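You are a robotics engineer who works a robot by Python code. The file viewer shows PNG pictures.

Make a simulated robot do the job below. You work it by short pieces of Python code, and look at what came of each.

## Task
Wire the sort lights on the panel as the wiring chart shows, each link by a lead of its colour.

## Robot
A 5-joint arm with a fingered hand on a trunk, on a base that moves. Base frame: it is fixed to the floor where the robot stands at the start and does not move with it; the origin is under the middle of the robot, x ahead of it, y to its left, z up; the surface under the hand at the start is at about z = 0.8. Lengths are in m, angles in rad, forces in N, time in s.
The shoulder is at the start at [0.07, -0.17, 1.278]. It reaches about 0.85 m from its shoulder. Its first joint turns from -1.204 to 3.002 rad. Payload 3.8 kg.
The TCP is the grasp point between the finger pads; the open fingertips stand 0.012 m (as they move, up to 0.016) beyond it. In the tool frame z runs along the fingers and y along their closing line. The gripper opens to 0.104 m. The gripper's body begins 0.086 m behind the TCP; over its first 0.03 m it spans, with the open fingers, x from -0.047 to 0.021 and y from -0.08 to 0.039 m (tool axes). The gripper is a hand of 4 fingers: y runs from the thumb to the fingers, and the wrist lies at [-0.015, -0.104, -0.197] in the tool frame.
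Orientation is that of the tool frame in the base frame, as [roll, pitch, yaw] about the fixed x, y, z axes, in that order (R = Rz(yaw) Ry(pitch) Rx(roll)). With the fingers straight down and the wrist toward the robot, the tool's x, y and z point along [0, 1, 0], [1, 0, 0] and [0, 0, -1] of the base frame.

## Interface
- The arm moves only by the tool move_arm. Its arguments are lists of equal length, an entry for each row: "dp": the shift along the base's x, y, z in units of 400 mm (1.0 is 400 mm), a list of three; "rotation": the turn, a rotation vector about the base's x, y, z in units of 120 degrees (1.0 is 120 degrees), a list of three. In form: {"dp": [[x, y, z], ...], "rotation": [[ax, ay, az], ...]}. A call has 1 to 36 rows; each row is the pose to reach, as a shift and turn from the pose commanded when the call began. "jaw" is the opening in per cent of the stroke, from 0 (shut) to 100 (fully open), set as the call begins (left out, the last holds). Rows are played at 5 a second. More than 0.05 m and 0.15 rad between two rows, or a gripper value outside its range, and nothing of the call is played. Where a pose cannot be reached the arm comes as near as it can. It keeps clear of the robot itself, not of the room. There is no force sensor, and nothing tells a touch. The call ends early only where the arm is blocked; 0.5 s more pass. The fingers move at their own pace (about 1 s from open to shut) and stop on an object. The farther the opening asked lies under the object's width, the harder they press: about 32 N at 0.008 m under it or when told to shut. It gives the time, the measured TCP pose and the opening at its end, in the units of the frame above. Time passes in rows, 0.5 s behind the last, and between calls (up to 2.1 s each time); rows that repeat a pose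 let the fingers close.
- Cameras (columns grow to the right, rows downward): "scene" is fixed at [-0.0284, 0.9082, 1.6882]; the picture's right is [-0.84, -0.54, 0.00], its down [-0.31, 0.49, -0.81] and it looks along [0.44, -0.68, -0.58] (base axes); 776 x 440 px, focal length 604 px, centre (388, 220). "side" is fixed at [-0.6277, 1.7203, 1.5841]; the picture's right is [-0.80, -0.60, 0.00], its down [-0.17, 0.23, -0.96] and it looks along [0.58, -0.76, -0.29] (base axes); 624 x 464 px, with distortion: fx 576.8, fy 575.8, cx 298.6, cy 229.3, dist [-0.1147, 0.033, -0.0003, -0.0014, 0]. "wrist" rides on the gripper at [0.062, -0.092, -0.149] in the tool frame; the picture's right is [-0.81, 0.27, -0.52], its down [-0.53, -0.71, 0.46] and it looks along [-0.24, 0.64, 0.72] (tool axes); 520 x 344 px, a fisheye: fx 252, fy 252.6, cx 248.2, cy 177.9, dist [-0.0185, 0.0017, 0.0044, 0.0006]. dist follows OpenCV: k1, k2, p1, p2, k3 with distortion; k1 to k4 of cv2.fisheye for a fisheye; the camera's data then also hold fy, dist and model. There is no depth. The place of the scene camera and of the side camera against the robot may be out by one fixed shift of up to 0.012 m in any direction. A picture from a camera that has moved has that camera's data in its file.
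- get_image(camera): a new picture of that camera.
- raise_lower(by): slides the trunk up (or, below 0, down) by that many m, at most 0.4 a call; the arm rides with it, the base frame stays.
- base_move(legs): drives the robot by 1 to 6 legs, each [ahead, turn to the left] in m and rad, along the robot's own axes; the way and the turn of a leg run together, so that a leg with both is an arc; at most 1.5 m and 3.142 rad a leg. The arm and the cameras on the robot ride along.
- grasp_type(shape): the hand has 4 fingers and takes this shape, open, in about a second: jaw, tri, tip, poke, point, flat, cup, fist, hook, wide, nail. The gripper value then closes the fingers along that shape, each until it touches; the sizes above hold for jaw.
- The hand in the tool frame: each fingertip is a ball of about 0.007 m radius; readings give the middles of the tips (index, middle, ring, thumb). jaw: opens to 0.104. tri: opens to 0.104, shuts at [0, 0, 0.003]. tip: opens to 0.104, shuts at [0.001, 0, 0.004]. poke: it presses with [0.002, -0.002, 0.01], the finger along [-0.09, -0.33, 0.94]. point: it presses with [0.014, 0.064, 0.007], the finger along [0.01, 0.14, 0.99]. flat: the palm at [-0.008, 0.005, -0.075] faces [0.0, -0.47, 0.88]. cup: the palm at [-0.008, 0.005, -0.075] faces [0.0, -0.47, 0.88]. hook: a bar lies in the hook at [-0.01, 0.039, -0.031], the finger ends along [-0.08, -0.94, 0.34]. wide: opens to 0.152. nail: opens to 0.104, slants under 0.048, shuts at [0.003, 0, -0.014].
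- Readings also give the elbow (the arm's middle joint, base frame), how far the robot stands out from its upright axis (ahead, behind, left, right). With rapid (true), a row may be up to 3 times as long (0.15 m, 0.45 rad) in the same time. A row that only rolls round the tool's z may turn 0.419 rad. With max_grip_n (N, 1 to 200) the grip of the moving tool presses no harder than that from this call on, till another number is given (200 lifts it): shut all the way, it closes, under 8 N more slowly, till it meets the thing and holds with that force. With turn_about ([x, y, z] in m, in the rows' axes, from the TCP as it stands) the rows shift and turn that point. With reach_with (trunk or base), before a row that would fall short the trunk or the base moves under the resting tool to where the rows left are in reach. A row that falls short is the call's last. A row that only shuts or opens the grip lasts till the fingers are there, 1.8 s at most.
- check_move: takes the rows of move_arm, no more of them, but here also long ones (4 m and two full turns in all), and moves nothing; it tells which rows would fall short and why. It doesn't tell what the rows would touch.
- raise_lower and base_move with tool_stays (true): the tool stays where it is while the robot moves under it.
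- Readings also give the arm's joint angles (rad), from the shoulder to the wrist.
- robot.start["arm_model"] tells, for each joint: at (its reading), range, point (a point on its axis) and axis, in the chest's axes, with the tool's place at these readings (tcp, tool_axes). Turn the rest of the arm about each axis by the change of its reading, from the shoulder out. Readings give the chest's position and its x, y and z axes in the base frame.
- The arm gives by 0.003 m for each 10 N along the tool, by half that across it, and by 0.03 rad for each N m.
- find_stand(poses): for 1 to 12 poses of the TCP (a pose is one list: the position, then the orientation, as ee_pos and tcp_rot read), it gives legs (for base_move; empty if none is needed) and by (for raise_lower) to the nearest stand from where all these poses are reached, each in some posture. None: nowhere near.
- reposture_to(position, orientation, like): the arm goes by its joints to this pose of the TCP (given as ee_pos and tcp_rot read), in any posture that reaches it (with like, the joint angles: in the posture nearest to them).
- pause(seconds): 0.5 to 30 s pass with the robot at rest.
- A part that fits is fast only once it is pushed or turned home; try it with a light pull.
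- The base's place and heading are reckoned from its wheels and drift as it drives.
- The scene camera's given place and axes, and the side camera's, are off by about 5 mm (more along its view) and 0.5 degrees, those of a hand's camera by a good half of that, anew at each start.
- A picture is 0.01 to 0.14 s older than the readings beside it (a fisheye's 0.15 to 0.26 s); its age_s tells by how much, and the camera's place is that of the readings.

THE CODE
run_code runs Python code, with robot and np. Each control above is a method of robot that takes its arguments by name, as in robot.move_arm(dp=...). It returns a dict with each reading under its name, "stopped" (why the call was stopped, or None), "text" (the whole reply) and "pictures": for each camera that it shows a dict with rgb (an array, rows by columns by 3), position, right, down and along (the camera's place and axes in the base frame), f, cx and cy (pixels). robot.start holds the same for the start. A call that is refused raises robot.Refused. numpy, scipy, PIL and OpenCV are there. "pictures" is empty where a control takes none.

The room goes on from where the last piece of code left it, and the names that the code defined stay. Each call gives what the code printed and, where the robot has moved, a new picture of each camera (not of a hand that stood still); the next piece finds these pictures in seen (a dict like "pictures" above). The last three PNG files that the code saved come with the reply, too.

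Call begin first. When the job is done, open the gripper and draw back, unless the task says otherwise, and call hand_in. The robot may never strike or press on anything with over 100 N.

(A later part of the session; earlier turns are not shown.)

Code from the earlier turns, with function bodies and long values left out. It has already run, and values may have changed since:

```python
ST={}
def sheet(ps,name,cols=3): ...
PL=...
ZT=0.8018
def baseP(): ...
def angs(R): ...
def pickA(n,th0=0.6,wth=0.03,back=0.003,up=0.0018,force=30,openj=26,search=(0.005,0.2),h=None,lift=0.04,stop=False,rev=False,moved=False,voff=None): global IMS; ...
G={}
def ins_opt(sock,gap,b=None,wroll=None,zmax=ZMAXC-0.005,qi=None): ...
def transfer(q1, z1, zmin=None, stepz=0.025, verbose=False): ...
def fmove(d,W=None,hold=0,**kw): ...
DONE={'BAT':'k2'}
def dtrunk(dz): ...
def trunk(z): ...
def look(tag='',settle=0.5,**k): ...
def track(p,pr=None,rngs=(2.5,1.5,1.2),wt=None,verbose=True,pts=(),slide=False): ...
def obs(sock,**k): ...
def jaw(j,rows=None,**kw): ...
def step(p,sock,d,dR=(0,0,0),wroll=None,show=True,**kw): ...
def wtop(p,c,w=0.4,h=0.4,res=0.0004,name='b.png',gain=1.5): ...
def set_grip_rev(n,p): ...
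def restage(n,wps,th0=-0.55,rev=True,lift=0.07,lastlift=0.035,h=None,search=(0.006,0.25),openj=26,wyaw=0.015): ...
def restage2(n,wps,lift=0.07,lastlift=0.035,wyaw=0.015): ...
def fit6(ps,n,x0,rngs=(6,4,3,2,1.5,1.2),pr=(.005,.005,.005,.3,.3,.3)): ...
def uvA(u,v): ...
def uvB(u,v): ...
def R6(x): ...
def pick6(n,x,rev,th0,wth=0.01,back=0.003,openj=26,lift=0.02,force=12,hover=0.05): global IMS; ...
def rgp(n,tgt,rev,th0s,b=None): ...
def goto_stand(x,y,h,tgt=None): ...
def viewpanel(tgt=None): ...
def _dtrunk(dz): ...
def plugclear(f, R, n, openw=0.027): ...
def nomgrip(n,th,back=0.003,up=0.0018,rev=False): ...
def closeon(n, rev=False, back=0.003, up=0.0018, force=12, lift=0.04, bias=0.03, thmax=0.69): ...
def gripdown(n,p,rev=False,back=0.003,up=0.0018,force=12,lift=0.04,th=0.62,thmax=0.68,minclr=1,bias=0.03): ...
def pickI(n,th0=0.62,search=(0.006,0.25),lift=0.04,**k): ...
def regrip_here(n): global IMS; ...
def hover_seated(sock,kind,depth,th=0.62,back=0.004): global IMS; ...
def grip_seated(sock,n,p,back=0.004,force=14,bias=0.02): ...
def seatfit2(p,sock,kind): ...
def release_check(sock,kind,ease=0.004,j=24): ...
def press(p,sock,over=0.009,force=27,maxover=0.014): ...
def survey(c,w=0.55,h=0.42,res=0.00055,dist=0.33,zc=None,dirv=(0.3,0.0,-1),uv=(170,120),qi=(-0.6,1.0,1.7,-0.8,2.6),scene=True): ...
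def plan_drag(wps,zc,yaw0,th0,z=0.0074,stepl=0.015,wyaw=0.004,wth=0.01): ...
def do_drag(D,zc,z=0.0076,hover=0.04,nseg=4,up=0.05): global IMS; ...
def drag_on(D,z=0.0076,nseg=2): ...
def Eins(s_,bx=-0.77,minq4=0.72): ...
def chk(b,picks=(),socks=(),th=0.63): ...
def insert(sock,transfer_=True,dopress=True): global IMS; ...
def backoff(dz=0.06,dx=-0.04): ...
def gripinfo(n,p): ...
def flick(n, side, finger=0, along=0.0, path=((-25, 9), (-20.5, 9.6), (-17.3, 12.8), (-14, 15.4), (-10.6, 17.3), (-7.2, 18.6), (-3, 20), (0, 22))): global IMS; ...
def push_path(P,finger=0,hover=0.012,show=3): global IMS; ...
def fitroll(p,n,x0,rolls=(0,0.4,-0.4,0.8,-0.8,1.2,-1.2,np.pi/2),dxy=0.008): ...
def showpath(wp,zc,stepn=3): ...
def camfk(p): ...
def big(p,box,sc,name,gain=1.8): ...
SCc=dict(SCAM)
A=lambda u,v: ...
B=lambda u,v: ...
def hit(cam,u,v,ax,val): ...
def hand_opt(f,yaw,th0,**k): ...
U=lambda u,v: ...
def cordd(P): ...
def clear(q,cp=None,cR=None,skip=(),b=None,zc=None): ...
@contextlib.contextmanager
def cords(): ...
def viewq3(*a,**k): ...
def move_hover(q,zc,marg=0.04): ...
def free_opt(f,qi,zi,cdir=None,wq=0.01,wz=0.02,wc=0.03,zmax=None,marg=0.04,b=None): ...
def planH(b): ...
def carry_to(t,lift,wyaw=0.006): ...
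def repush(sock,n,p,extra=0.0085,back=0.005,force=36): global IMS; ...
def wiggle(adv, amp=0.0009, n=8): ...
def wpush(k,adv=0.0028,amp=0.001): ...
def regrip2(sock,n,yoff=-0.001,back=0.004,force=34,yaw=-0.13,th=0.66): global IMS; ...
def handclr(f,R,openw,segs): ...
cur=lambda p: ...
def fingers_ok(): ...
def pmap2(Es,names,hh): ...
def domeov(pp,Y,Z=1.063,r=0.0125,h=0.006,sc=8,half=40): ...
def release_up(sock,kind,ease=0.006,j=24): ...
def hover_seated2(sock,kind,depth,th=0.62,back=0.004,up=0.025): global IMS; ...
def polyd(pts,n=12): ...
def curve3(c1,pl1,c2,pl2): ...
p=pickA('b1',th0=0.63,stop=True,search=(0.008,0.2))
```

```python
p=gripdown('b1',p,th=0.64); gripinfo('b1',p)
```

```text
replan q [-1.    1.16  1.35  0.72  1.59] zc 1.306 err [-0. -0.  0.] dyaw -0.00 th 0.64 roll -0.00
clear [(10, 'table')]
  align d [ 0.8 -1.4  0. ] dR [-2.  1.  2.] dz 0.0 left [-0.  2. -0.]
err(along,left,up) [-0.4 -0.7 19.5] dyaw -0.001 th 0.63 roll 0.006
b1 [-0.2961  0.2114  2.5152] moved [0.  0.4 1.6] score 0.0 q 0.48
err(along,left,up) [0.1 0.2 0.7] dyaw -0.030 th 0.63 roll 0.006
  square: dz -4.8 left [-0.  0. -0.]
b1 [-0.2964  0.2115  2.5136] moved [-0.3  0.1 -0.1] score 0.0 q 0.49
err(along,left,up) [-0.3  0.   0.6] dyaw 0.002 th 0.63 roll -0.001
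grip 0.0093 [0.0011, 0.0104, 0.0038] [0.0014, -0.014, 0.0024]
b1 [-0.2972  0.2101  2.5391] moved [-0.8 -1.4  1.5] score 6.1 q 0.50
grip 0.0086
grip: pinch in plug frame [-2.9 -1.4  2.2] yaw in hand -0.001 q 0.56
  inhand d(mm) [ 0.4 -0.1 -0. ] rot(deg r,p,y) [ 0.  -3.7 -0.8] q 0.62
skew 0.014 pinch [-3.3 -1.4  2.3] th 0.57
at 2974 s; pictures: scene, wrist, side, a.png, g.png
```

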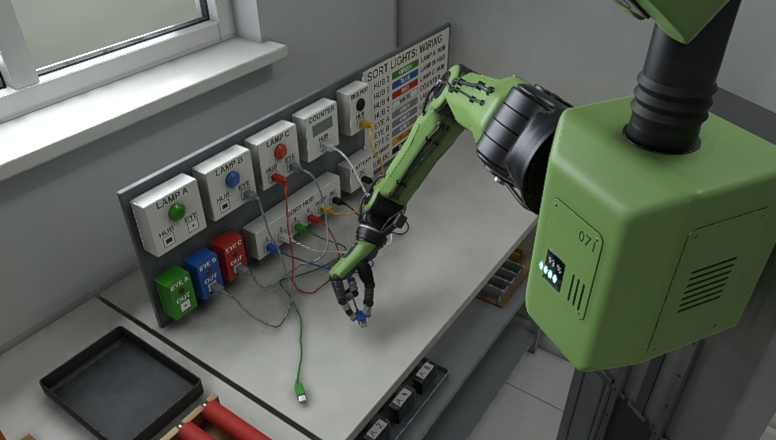

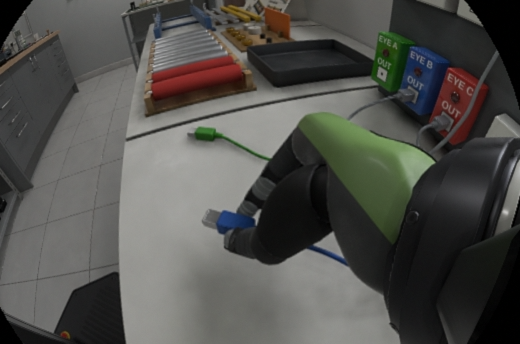

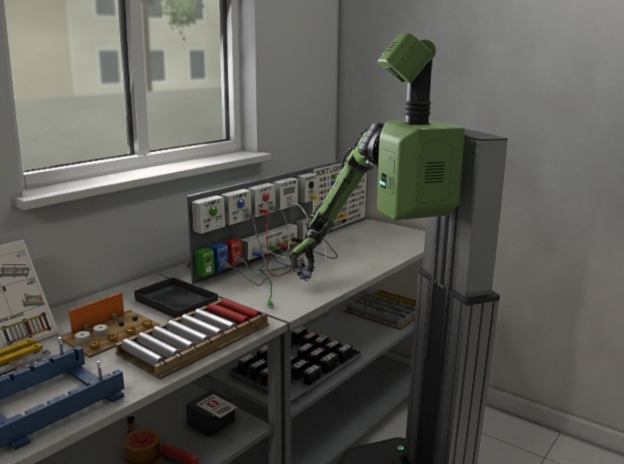

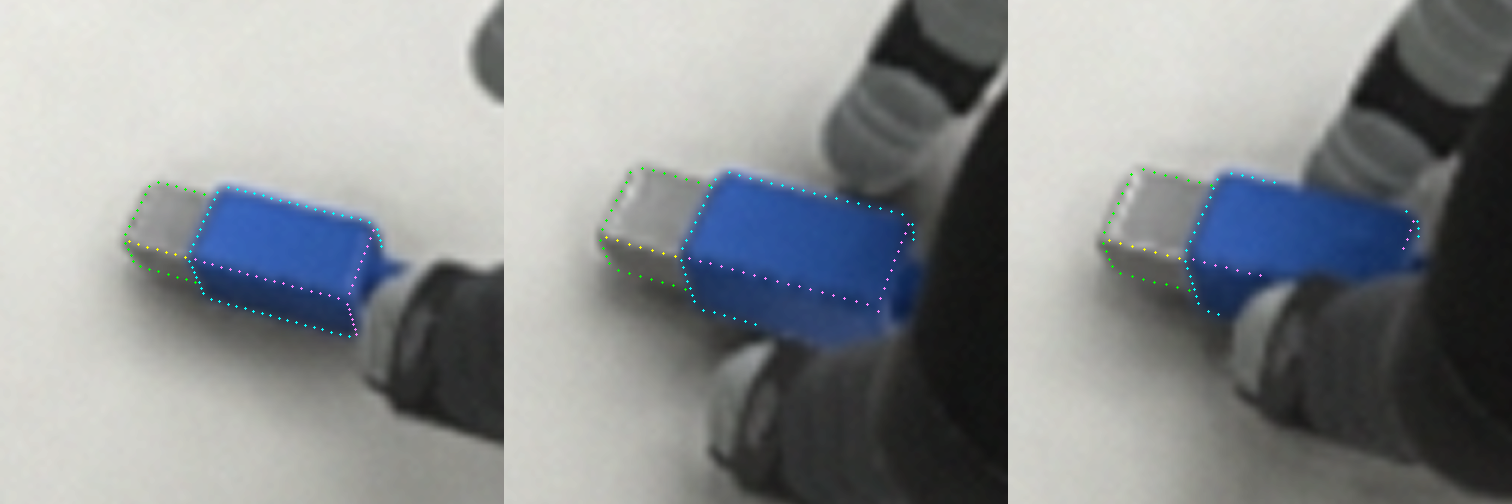

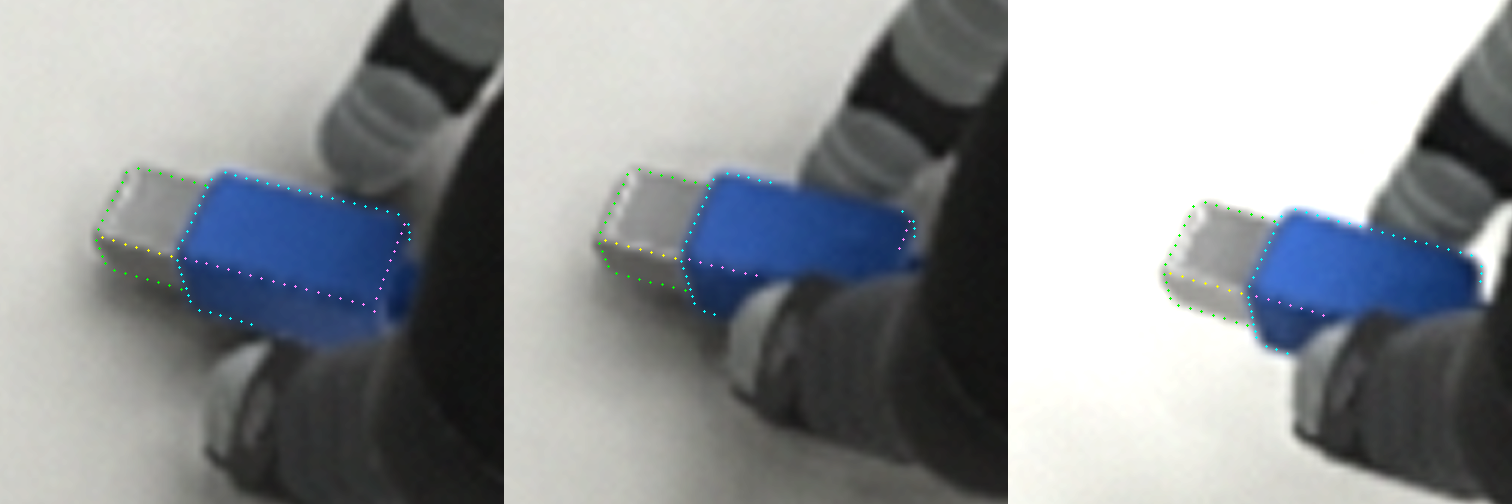

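```python
s='LB_H'; jaw(0,rows=2,max_grip_n=18); dtrunk(0.07)
qa=ST['q'].copy(); qb,zb=ins_opt(s,0.08)
plan=[]
for f,t in [((-0.275,0.21,0.97),0.2),((-0.26,0.22,1.0),0.55),((-0.21,0.24,1.02),0.85)]:
    plan.append(free_opt(np.array(f),qa+(qb-qa)*t,1.45,wq=0.02,zmax=1.47))
for q,z in plan[:2]: transfer(q,z)
p=look(); IMS=[track(p)]; sheet(IMS,'a.png',1)
```

```text
ins LB_H q [-0.11  0.78  1.62 -1.82  2.73] zc 1.465 err [-0. -0.  0.] [0. 0. 0.] [(0.223, 'ring'), (0.116, 'thumb'), (0.799, 'upper')]
f [-0.28  0.21  0.97] q [-1.05  1.25  1.41  0.52  1.85] zc 1.470 err [ 0.  0. -1.] cord [ 0.68 -0.73 -0.04] hand [-0.51  0.3  -0.8 ]
f [-0.26  0.22  1.  ] q [-0.91  1.08  2.15 -1.34  2.68] zc 1.470 err [ 1.  2. -3.] cord [-0.63 -0.74  0.24] hand [ 0.19  0.27 -0.95]
f [-0.21  0.24  1.02] q [-0.5   0.84  2.04 -1.77  2.64] zc 1.470 err [ 1.  0. -1.] cord [-0.92 -0.38  0.13] hand [ 0.41  0.13 -0.9 ]
loc n=30 med=0.09 max=0.32 dcam [ 0.6 -1.4  1.4] seg [-0.8019 -0.0337 -0.0298]
  inhand d(mm) [1.1 0.1 0. ] rot(deg r,p,y) [ 0.5 -6.  -0.6] q 0.63
at 2993 s; pictures: scene, wrist, side, a.png
```

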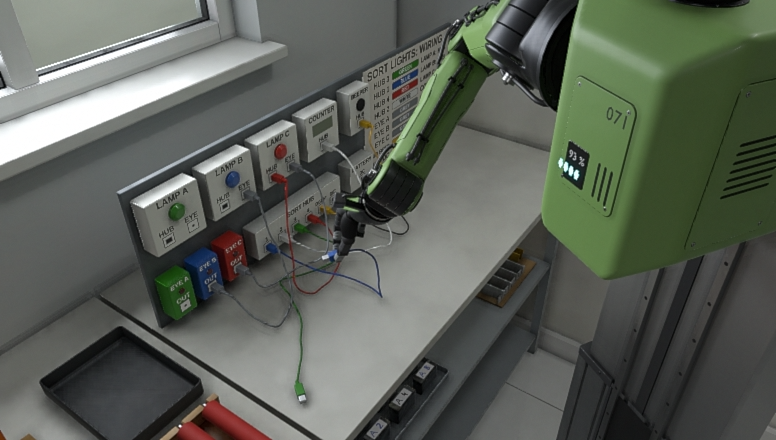

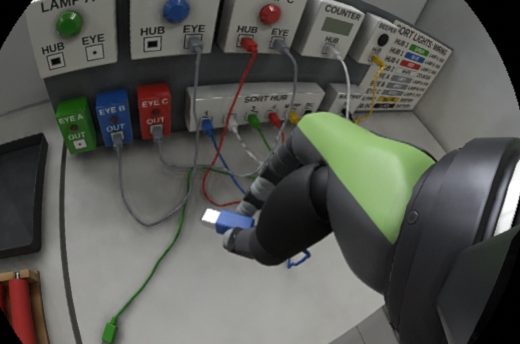

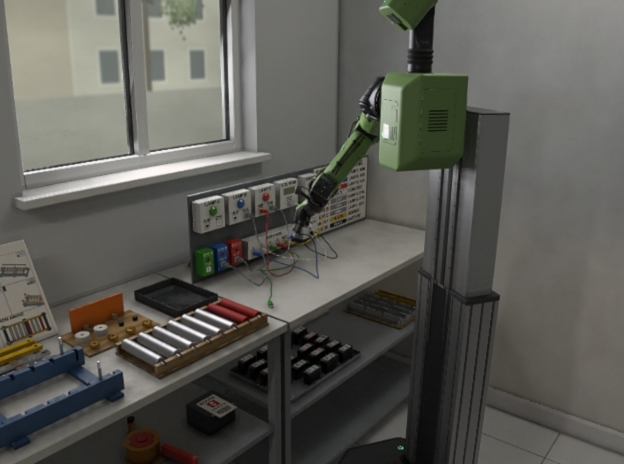

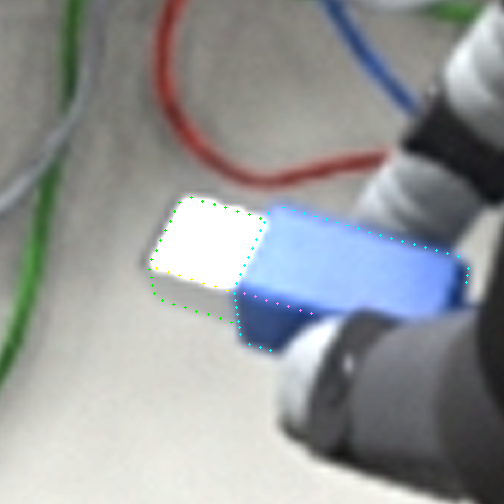

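```python
transfer(*plan[2]); IMS=[]
q1,z1=ins_opt(s,0.08); transfer(q1,z1); p=obs(s); print('th',angs(G['R'].T)[1])
p=insert(s,dopress=False)
```

```text
ins LB_H q [-0.09  0.76  1.57 -1.81  2.69] zc 1.478 err [-0. -0.  0.] [0. 0. 0.] [(0.225, 'ring'), (0.115, 'thumb'), (0.806, 'upper')]
  inhand d(mm) [ 0.5 -0.1  0.1] rot(deg r,p,y) [-0.1 -5.9 -0.9] q 0.61
tip(x,y,z) [-79.84  -2.33  -0.47]  roll,pitch,yaw [-0.6 -0.1 -0.3] n 15
th 0.5300894378566957
ins LB_H q [ 0.04  0.78  1.37 -1.69  2.6 ] zc 1.475 err [ 0.  0. -0.] [-0. -0. -0.] [(0.224, 'ring'), (0.062, 'thumb'), (0.831, 'upper')]
  inhand d(mm) [ 0.9 -0.1  0.1] rot(deg r,p,y) [-0.1 -3.1 -0.4] q 0.56
tip(x,y,z) [-26.46  -0.93  -1.32]  roll,pitch,yaw [0.1 3.3 0.3] n 9
  move [14.5  0.9  1.3] dz -40.3 left deg [0. 0. 0.]
  inhand d(mm) [ 1.4 -0.2  0.1] rot(deg r,p,y) [  0.4 -10.   -0.8] q 0.54
tip(x,y,z) [-12.43  -0.01   2.36]  roll,pitch,yaw [-0.1 -7.  -0.3] n 10
  move [ 2.4  0.  -2.4] dz 36.6 left deg [-0. -0. -0.]
  inhand d(mm) [0.3 0.2 0. ] rot(deg r,p,y) [-0.1 -8.2 -0.8] q 0.55
tip(x,y,z) [-11.73   1.53   0.24]  roll,pitch,yaw [-1.2  1.5  0.1] n 7
  move [ 7.7 -1.5 -0.2] dz 0.0 left deg [-0.2 -0.1 -0.1]
  inhand d(mm) [0.6 0.1 0. ] rot(deg r,p,y) [ 0.2 -8.9 -0.9] q 0.51
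tip(x,y,z) [-3.58 -0.58 -0.15]  roll,pitch,yaw [-0.  -0.6 -0.3] n 5
  move [2.1 0.6 0.1] dz 0.0 left deg [-0.2 -0.1 -0. ]
  inhand d(mm) [0.6 0.1 0. ] rot(deg r,p,y) [ 0.2 -8.5 -1.1] q 0.57
tip(x,y,z) [-1.48  0.43  0.24]  roll,pitch,yaw [-0.   0.1 -0.1] n 5
  move [-0.  -0.4 -0.2] dz 0.0 left deg [-0.1 -0.  -0. ]
  inhand d(mm) [0.5 0.1 0. ] rot(deg r,p,y) [ 0.1 -8.2 -1.2] q 0.53
tip(x,y,z) [-2.23 -0.37 -0.37]  roll,pitch,yaw [-0.2  0.4 -0.2] n 5
hand th 0.48 q [ 0.16  0.78  1.23 -1.65  2.49]
cmd 0.3 n 5 lag [-0.1  0.1 -0.2] | inhand [-0.1  0.  -0. ] [ 0.   0.2 -0.3] q 0.45 | tip(x,y,z) [ 0.01 -0.38 -0.61]  roll,pitch,yaw [-0.1  0.7 -0.6]
cmd 2.8 n 4 lag [-0.6 -0.4  0.4] | inhand [-0.6 -0.  -0. ] [ 0.  -0.1  2.1] q 0.47 | tip(x,y,z) [ 1.4   0.33 -0.03]  roll,pitch,yaw [0.2 0.6 1.8]
cmd 5.3 n 2 lag [-1.   0.1 -0.2] | inhand [-0.7 -0.   0. ] [ 0.2 -0.1  2.1] q 0.47 | tip(x,y,z) [ 2.7   0.43 -0.16]  roll,pitch,yaw [0.3 0.6 1.8]
entered True
at 3040 s; pictures: scene, wrist, side, a.png
```

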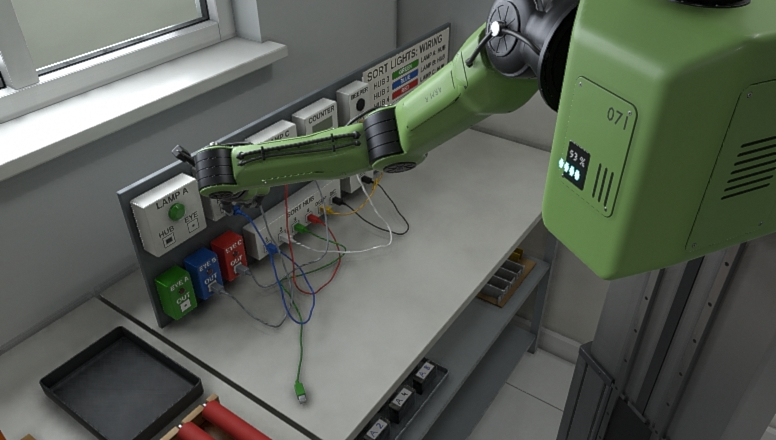

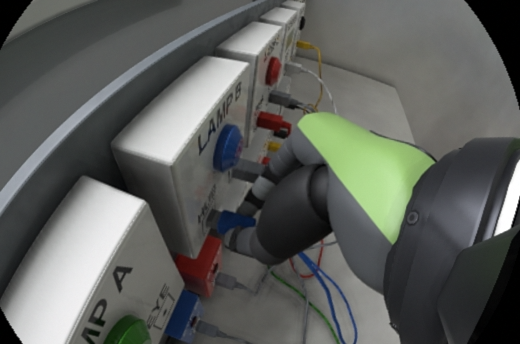

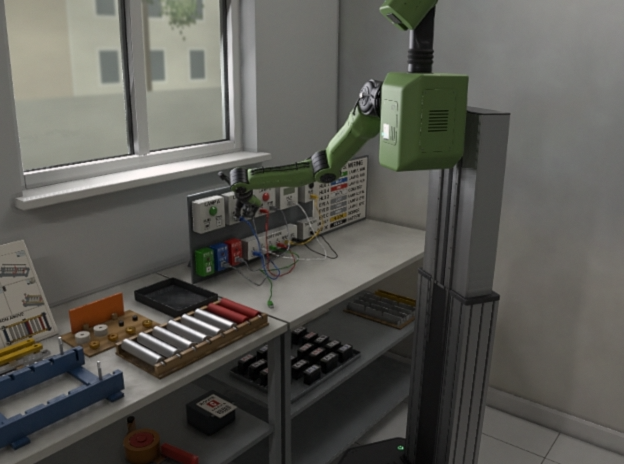

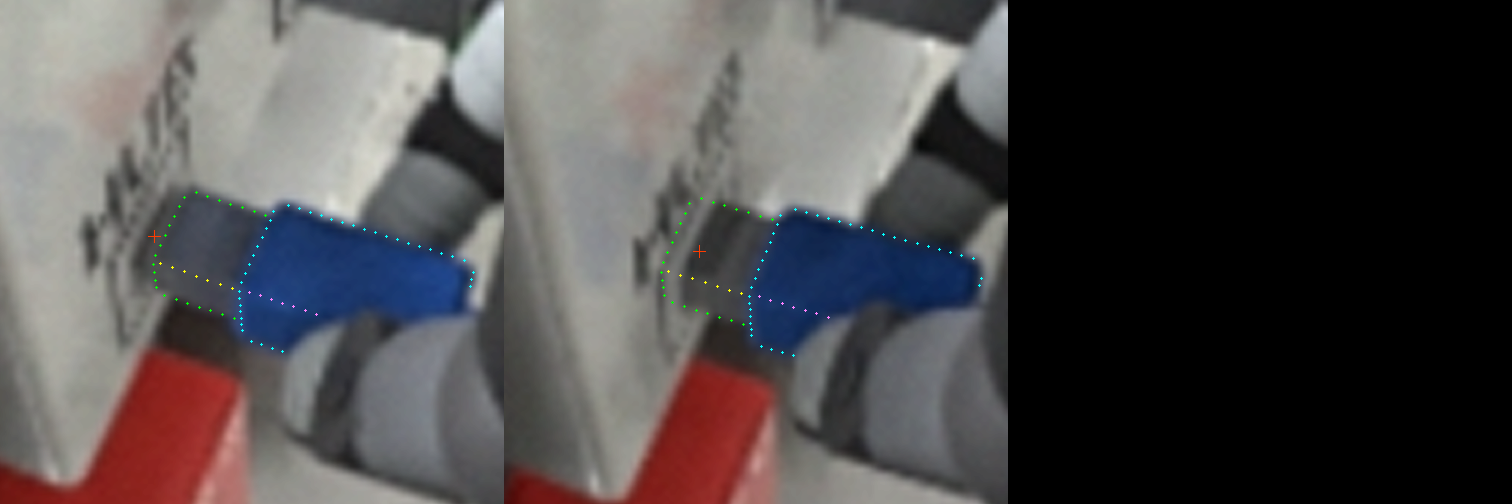

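```python
IMS=[]; jaw(0,rows=3,max_grip_n=29)
if fingers_ok():
    for i in range(2):
        p=step(p,s,[0.003,0,0])
        dx=G['x']-G['xref']
        if not fingers_ok() or abs(dx[4])>0.15 or abs(dx[5])>0.15: print('STOP'); break
sheet(IMS,'a.png',3)
```

```text
0.0069 [0.0008, 0.0112, 0.0034] [0.0011, -0.0119, 0.0029]
cmd 8.3 n 3 lag [-0.  -0.   0.1] | inhand [-1.3 -0.4  0. ] [0.  0.3 2.7] q 0.47 | tip(x,y,z) [ 5.04  0.35 -0.16]  roll,pitch,yaw [0.4 1.2 2.7]
    0.0067 [0.0008, 0.0112, 0.0034] [0.0011, -0.0119, 0.0029]
cmd 11.3 n 0 lag [ 0.  0. -0.] | inhand [-1.8 -0.4  0. ] [0.1 1.  2.7] q 0.44 | tip(x,y,z) [ 7.56  0.34 -0.39]  roll,pitch,yaw [0.7 1.9 2.7]
    0.0067 [0.0008, 0.0112, 0.0034] [-0.0004, -0.0121, 0.0033]
at 3043 s; pictures: scene, wrist, side, a.png
```

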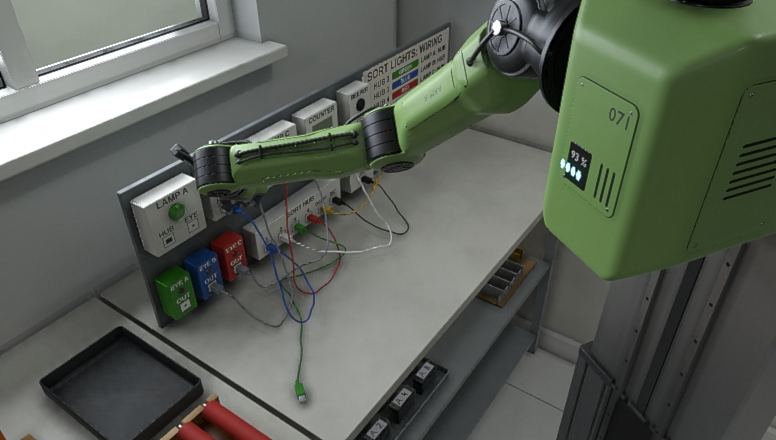

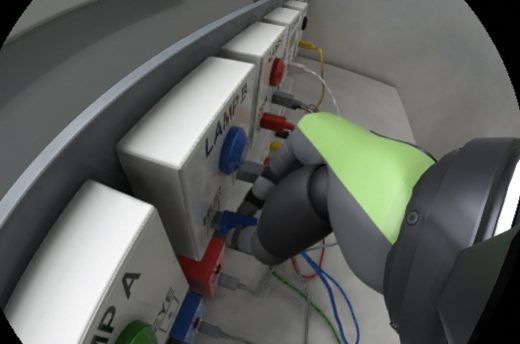

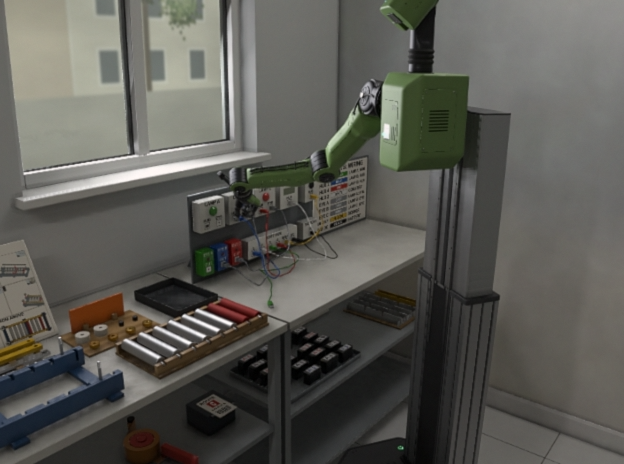

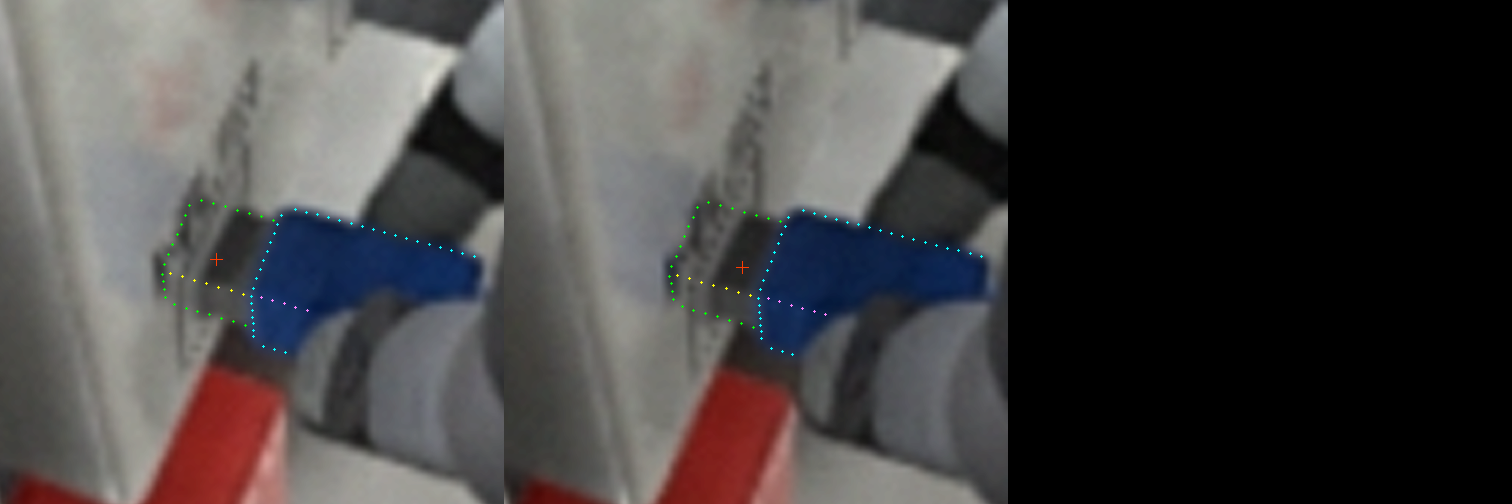

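```python
IMS=[]
for i in range(3):
    p=step(p,s,[0.003,0,0])
    dx=G['x']-G['xref']
    if not fingers_ok() or abs(dx[4])>0.15 or abs(dx[5])>0.15: print('STOP'); break
sheet(IMS,'a.png',3)
```

```text
cmd 14.3 n 0 lag [ 0.  0. -0.] | inhand [-1.9 -0.4  0. ] [0.3 1.2 3.7] q 0.40 | tip(x,y,z) [10.41  0.77 -0.49]  roll,pitch,yaw [1.  2.2 3.7]
    0.0066 [0.0008, 0.0112, 0.0034] [-0.0011, -0.0119, 0.002]
cmd 17.3 n 0 lag [ 0.  0. -0.] | inhand [-2.3 -0.5  0. ] [-0.   1.   3.5] q 0.42 | tip(x,y,z) [12.98  0.55 -0.33]  roll,pitch,yaw [0.9 2.  3.6]
    0.0066 [0.0008, 0.0112, 0.0034] [-0.0011, -0.0119, 0.002]
cmd 20.3 n 0 lag [ 0.  0. -0.] | inhand [-2.3 -0.3  0. ] [-0.2  1.   1.2] q 0.44 | tip(x,y,z) [16.16 -0.34 -0.37]  roll,pitch,yaw [0.7 2.1 1.4]
    0.0066 [0.0008, 0.0112, 0.0034] [0.0014, -0.0122, 0.0026]
at 3047 s; pictures: scene, wrist, side, a.png
```

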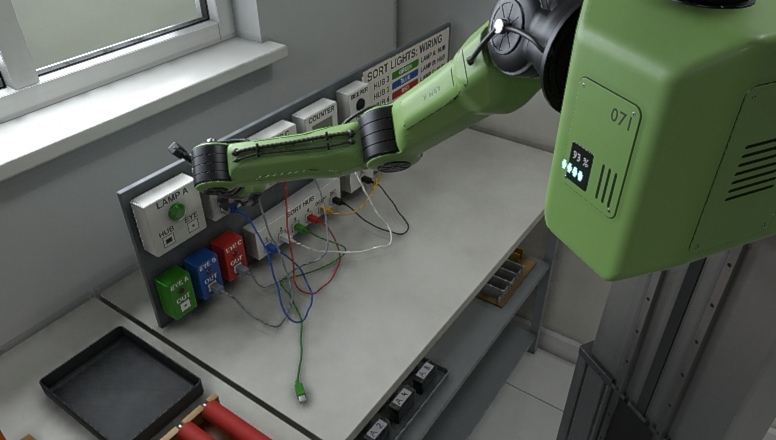

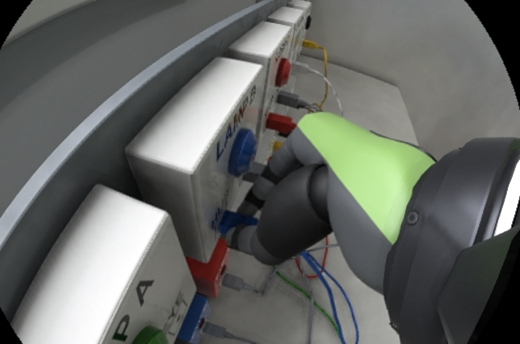

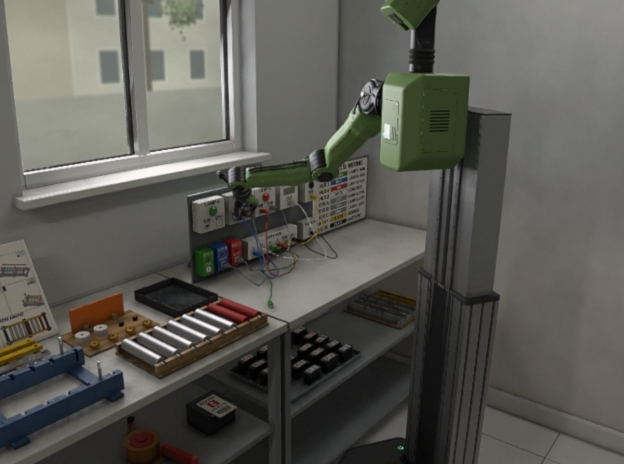

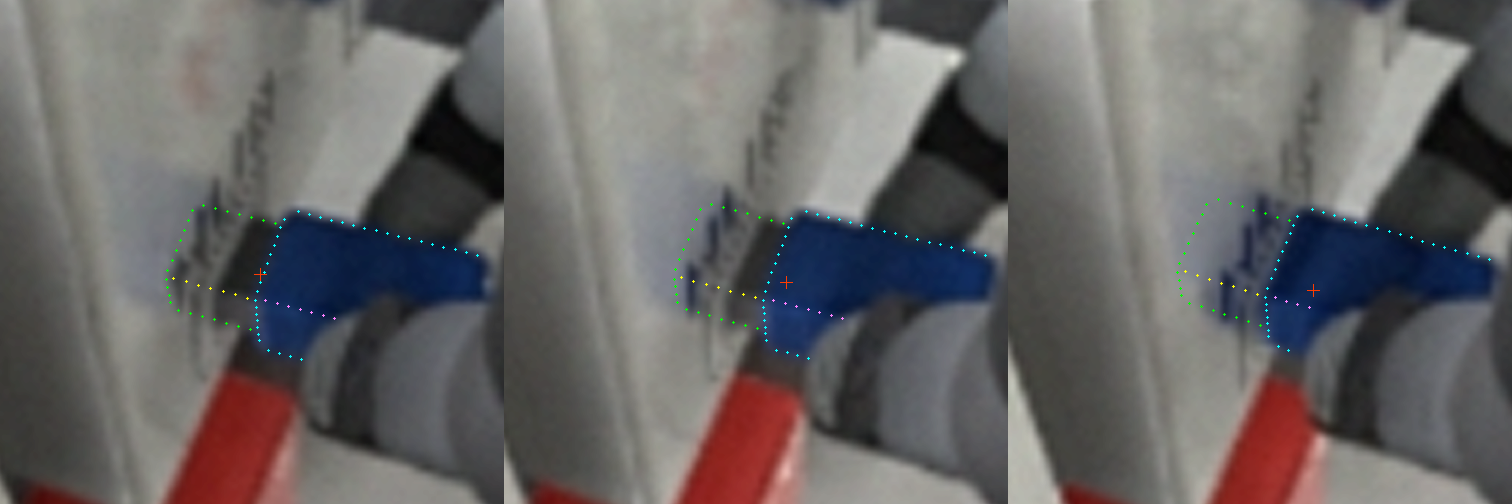

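```python
IMS=[]; p=step(p,s,[0.0025,0,0]); fingers_ok()
p=release_up(s,'r',0.007); DONE[s]='b1'; PL.pop('b1',None); sheet(IMS,'a.png',3); seatfit2(p,'LB_E','j')
```

```text
cmd 22.8 n 0 lag [ 0.  0. -0.] | inhand [-4.7  0.  -0. ] [-0.2  0.9  1.5] q 0.45 | tip(x,y,z) [16.2   0.05  0.05]  roll,pitch,yaw [0.9 2.1 1.7]
    0.0067 [0.0008, 0.0112, 0.0034] [-0.0026, -0.012, 0.0025]
loc n=7 med=0.03 max=0.11 dcam [ 0.4  0.2 -0.1] seg [-0.8023 -0.0364 -0.0289]
seat LB_H depth 11.0 of 12.0 (gap 1.0) yz [-0.1  0.1] rpy [0.3 1.  0.6] q 0.44
th 0.49 q [ 0.08  0.8   1.4  -1.79  2.52]
seat LB_E depth 13.4 of 14.0 (gap 0.6) yz [-0.1  0.1] rpy [ 1.   0.3 -0. ] q 0.43
at 3053 s; pictures: scene, wrist, side, a.png
```

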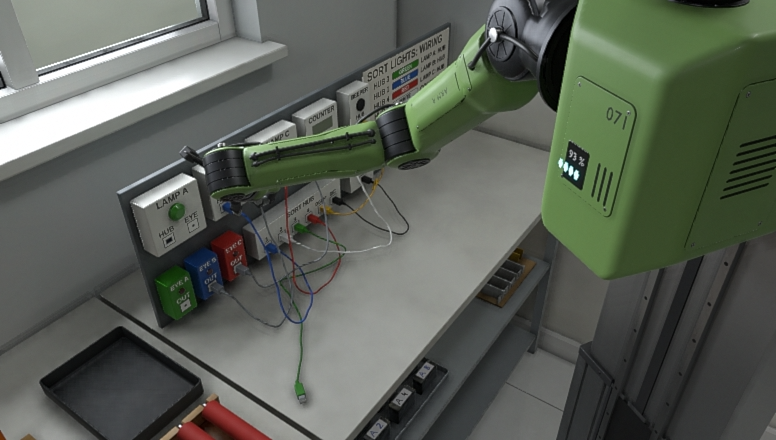

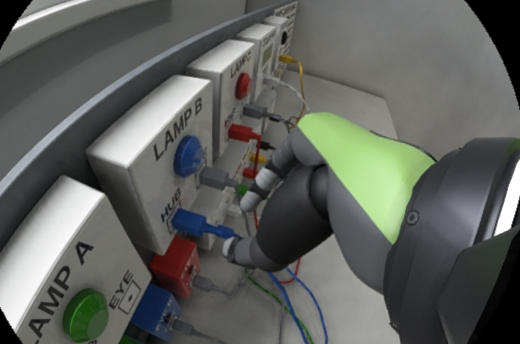

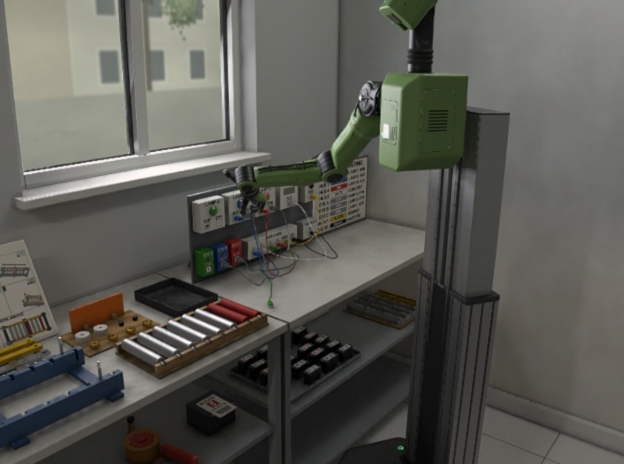

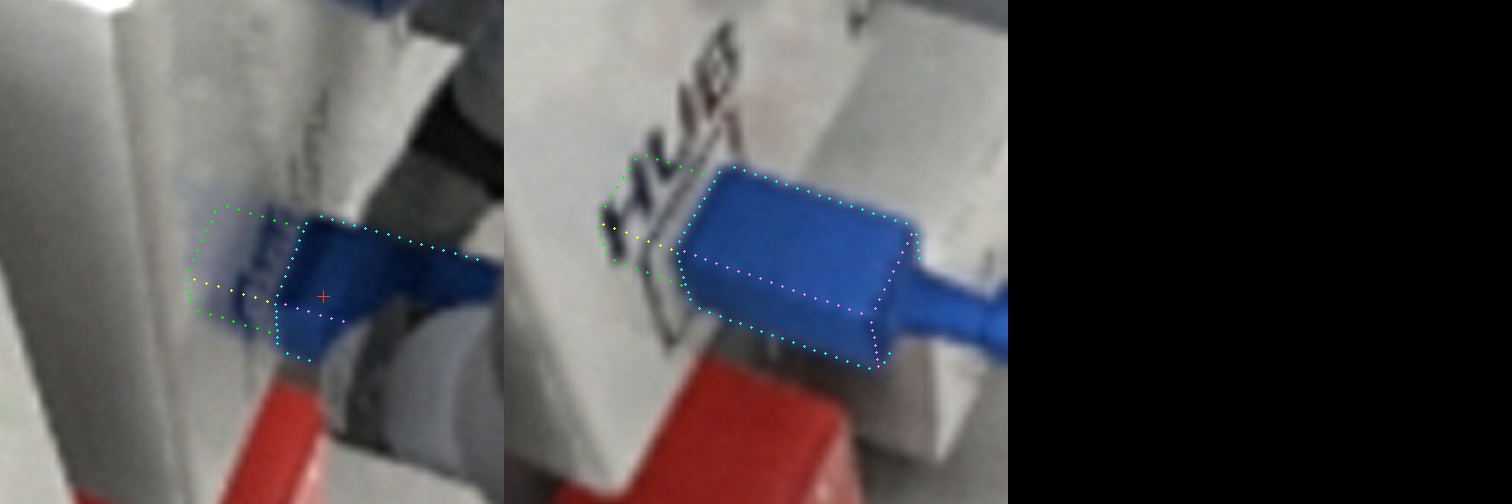

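```python
fmove([-0.012,0,0.006]); p=hover_seated2(s,'r',0.011,th=0.61); ST['seat'][2]-=0.0005
p=grip_seated(s,'b1',p,back=0.004,force=14,bias=0.02); fingers_ok(); sheet(IMS,'a.png',2)
```

```text
q [ 0.13  0.85  1.37 -1.73  2.58] zc 1.413 err [-0. -0.  0.] dyaw 0.00 th 0.61 roll 0.00
loc n=9 med=0.04 max=0.11 dcam [1.1 0.2 0.3] seg [-0.802  -0.0364 -0.0287]
seat LB_H depth 10.9 of 12.0 (gap 1.1) yz [-0.1  0.1] rpy [0.3 1.3 0.7] q 0.44
(np.float64(-0.009797993843695419), np.float64(0.6225657185151154), np.float64(-0.017272232988354716))
  align d [30.1 -0.1 -5. ] dR [17.  0. 30.] dz 0.0 left [1. 4. 0.]
err(along,left,up) [-1.7  0.7 19.6] dyaw 0.004 th 0.62 roll 0.001
err(along,left,up) [-0.1 -0.1 -0.4] dyaw 0.004 th 0.62 roll -0.001
grip 0.0123 [0.0012, 0.0135, 0.0036] [0.0004, -0.0109, 0.0037]
  inhand d(mm) [ 0.4 -0.4  0.1] rot(deg r,p,y) [0.1 0.5 0.4] q 0.41
tip(x,y,z) [11.29 -0.17 -0.83]  roll,pitch,yaw [0.4 1.8 1.1]
    0.0123 [0.0012, 0.0135, 0.0036] [0.0004, -0.0109, 0.0037]
at 3064 s; pictures: scene, wrist, side, a.png
```

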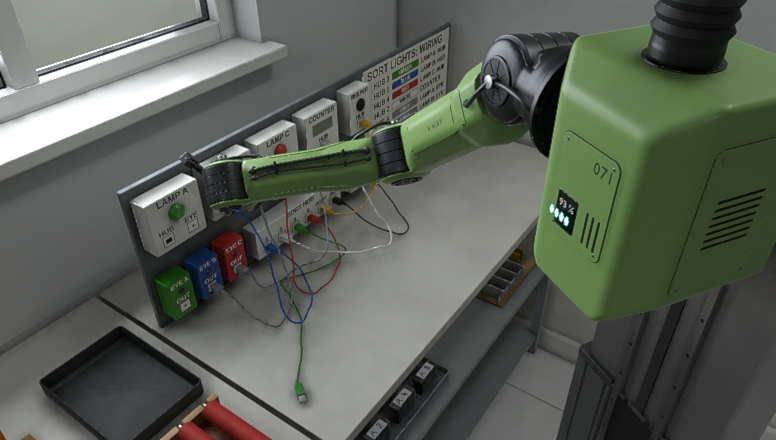

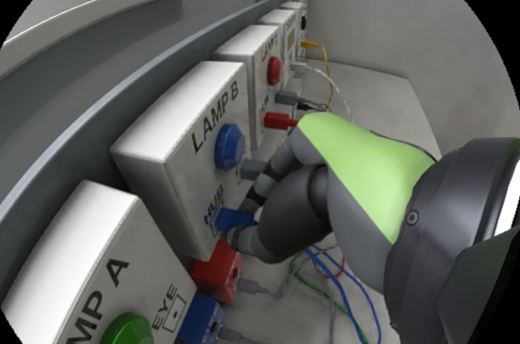

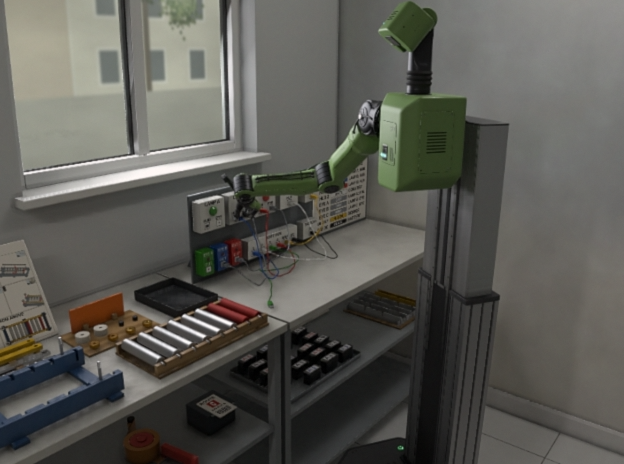

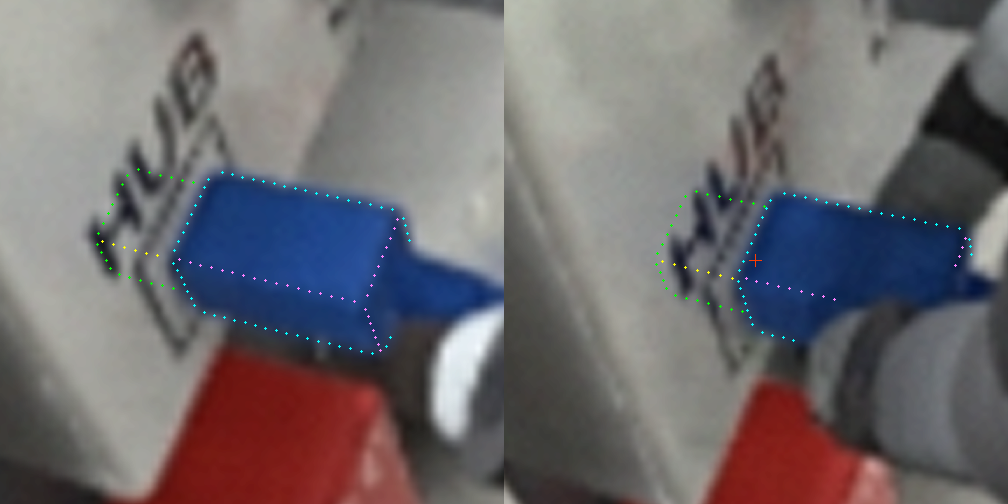

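```python
IMS=[]; jaw(0,rows=3,max_grip_n=30)
if fingers_ok():
    for d in (0.003,0.003,0.0015):
        p=step(p,s,[d,0,0])
        dx=G['x']-G['xref']
        if not fingers_ok() or abs(dx[4])>0.15 or abs(dx[5])>0.15: print('STOP'); break
    p=release_up(s,'r',0.0045)
sheet(IMS[-3:],'a.png',3)
```

```text
0.0101 [0.0012, 0.0135, 0.0036] [0.0006, -0.0099, 0.0016]
cmd 14.3 n 2 lag [-2.3  0.1  0.4] | inhand [-0.9 -0.3  0. ] [0.1 1.  0.9] q 0.43 | tip(x,y,z) [11.05  0.02 -0.9 ]  roll,pitch,yaw [0.6 3.  1.8]
    0.01 [0.0012, 0.0135, 0.0036] [-0.0016, -0.0095, 0.0023]
cmd 17.3 n 1 lag [ 0.  0. -0.] | inhand [-1.5 -0.4  0. ] [0.1 1.3 1. ] q 0.41 | tip(x,y,z) [13.41 -0.03 -1.05]  roll,pitch,yaw [0.7 3.3 2. ]
    0.01 [0.0012, 0.0135, 0.0036] [-0.0016, -0.0095, 0.0023]
cmd 18.8 n 0 lag [ 0.  0. -0.] | inhand [-1.7 -0.5  0. ] [-0.1  1.5  0.7] q 0.42 | tip(x,y,z) [14.75 -0.18 -1.17]  roll,pitch,yaw [0.5 3.5 1.8]
    0.01 [0.0012, 0.0135, 0.0036] [-0.0016, -0.0095, 0.0023]
loc n=9 med=0.08 max=0.17 dcam [ 0.2 -0.5  0.2] seg [-0.8016 -0.0366 -0.0286]
seat LB_H depth 11.0 of 12.0 (gap 1.0) yz [-0.1  0.1] rpy [0.5 0.9 1.2] q 0.43
th 0.63 q [-0.    0.88  1.61 -1.88  2.64]
at 3073 s; pictures: scene, wrist, side, a.png
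```

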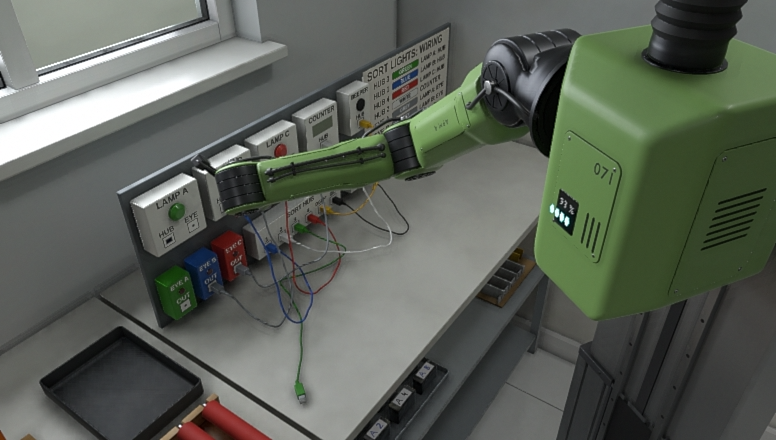

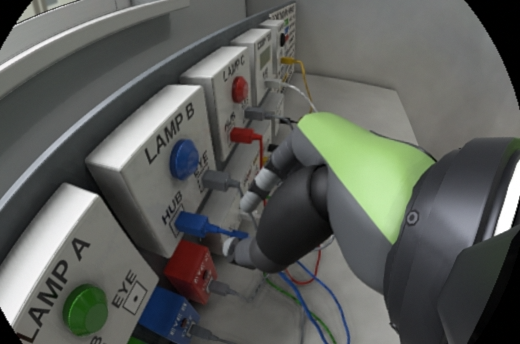

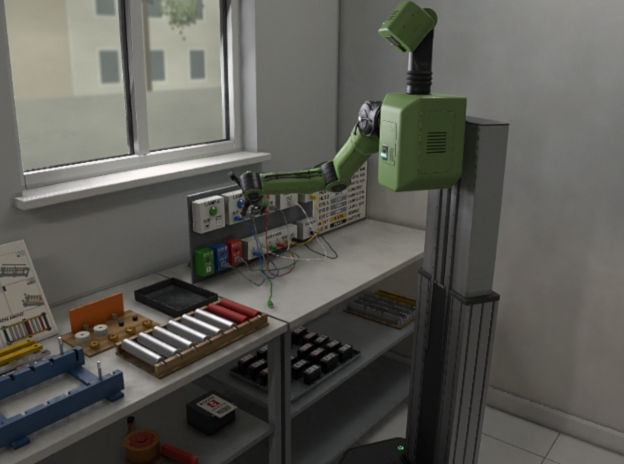

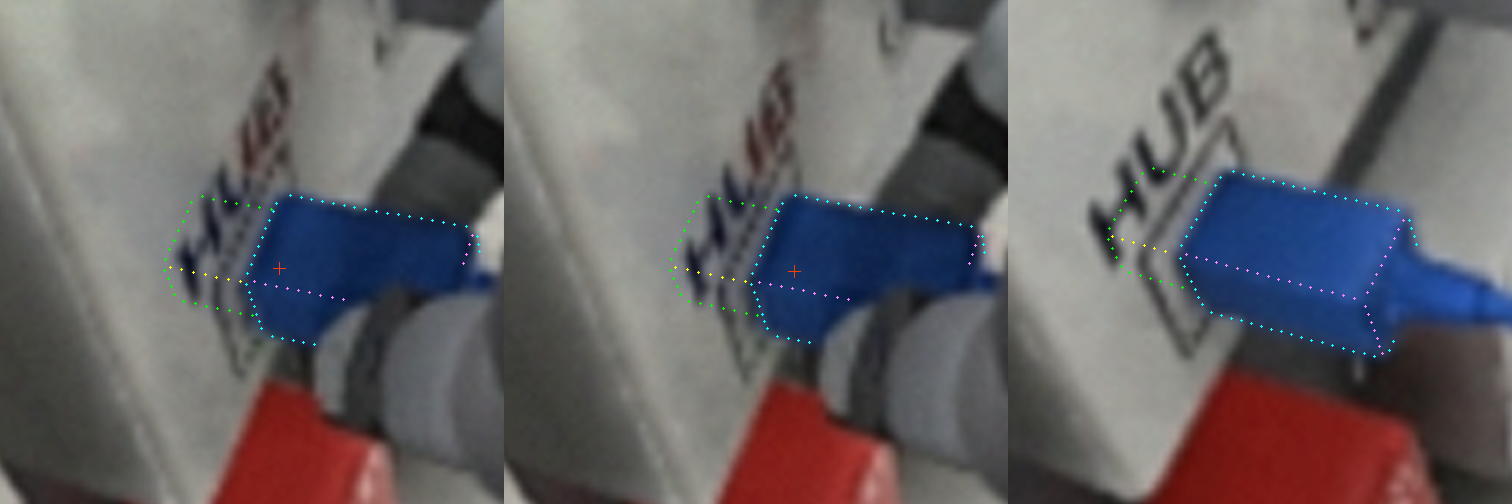

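```python
fmove([-0.03,0,0.008]); dtrunk(0.04); fmove([-0.05,0,0])
print('room corner',hit(SCc,398,30,0,0.255),'table right front',hit(SCc,583,161,2,ZT))
q=viewq3([-0.15,0.62,ZT],0.42,(0.3,0.35,-1),uv=(170,120),qi=[0.2,0.5,1.6,-1.0,0.5],zc=1.46,marg=0.07); showpath([q],1.46,stepn=6)
```

```text
room corner [ 0.255  -0.7326  1.0516] table right front [-0.4154 -0.704   0.8018]
view q [ 0.41  0.28  1.56 -1.44 -1.26] tcp [-0.156  0.573  1.07 ] cam [-0.29   0.508  1.182] pix [171. 118.] [(0.186, 'tip'), (0.136, 'thumb'), (0.963, 'upper')]
[-0.27  0.9   1.97 -1.96  2.77] [-0.144  0.256  1.081] maxX -0.130 [(0.268, 'tip'), (0.13, 'tip'), (0.756, 'upper')]
[-0.17  0.8   1.91 -1.88  2.15] [-0.156  0.299  1.049] maxX -0.134 [(0.233, 'tip'), (0.134, 'tip'), (0.783, 'upper')]
[-0.06  0.71  1.84 -1.8   1.53] [-0.171  0.34   1.028] maxX -0.130 [(0.214, 'tip'), (0.13, 'palm2'), (0.815, 'upper')]
[ 0.04  0.61  1.78 -1.72  0.91] [-0.182  0.38   1.019] maxX -0.124 [(0.205, 'tip'), (0.124, 'palm2'), (0.853, 'upper')]
[ 0.15  0.52  1.72 -1.64  0.29] [-0.183  0.422  1.021] maxX -0.130 [(0.197, 'palm2'), (0.132, 'palm2'), (0.894, 'upper')]
[ 0.26  0.42  1.65 -1.56 -0.33] [-0.175  0.472  1.032] maxX -0.140 [(0.153, 'tip'), (0.155, 'ring'), (0.929, 'upper')]
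[ 0.36  0.33  1.59 -1.48 -0.95] [-0.162  0.536  1.055] maxX -0.148 [(0.172, 'tip'), (0.173, 'tip'), (0.951, 'upper')]
[ 0.41  0.28  1.56 -1.44 -1.26] [-0.156  0.573  1.07 ] maxX -0.142 [(0.186, 'tip'), (0.185, 'tip'), (0.963, 'upper')]
at 3077 s; pictures: scene, wrist, side
```

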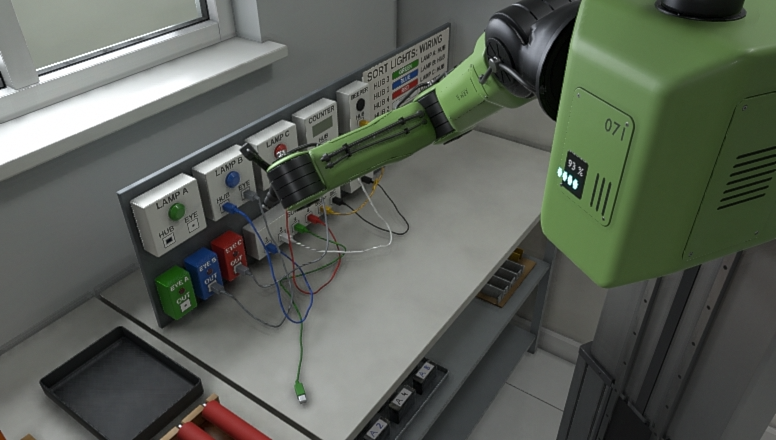

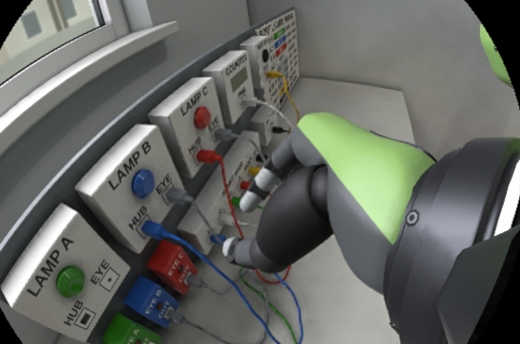

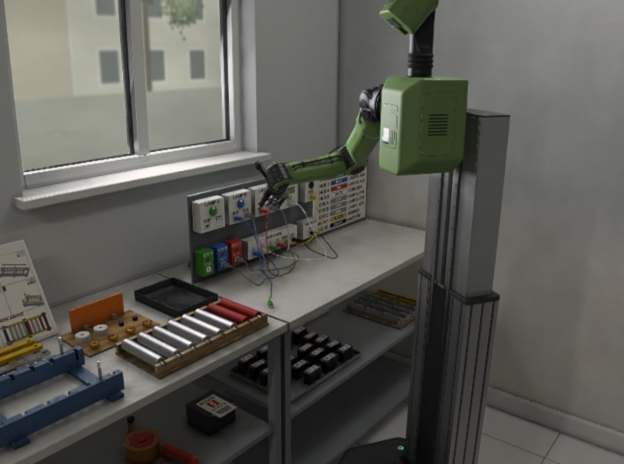

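```python
move_hover(q,1.46,marg=0.05); p=look(); pL=p; big(p,(0,0,520,344),3,'a.png',1.7); wtop(p,(-0.12,0.68),0.7,0.7,0.0007)
```

```text
path [(0.146, 'tip'), (0.053, 'tip')] ends (0.089, 'tip') (0.134, 'thumb')
loc n=6 med=0.08 max=0.13 dcam [-0.   0.6 -0.4] seg [-0.8016 -0.0365 -0.0287]
at 3088 s; pictures: scene, wrist, side, a.png, b.png
```

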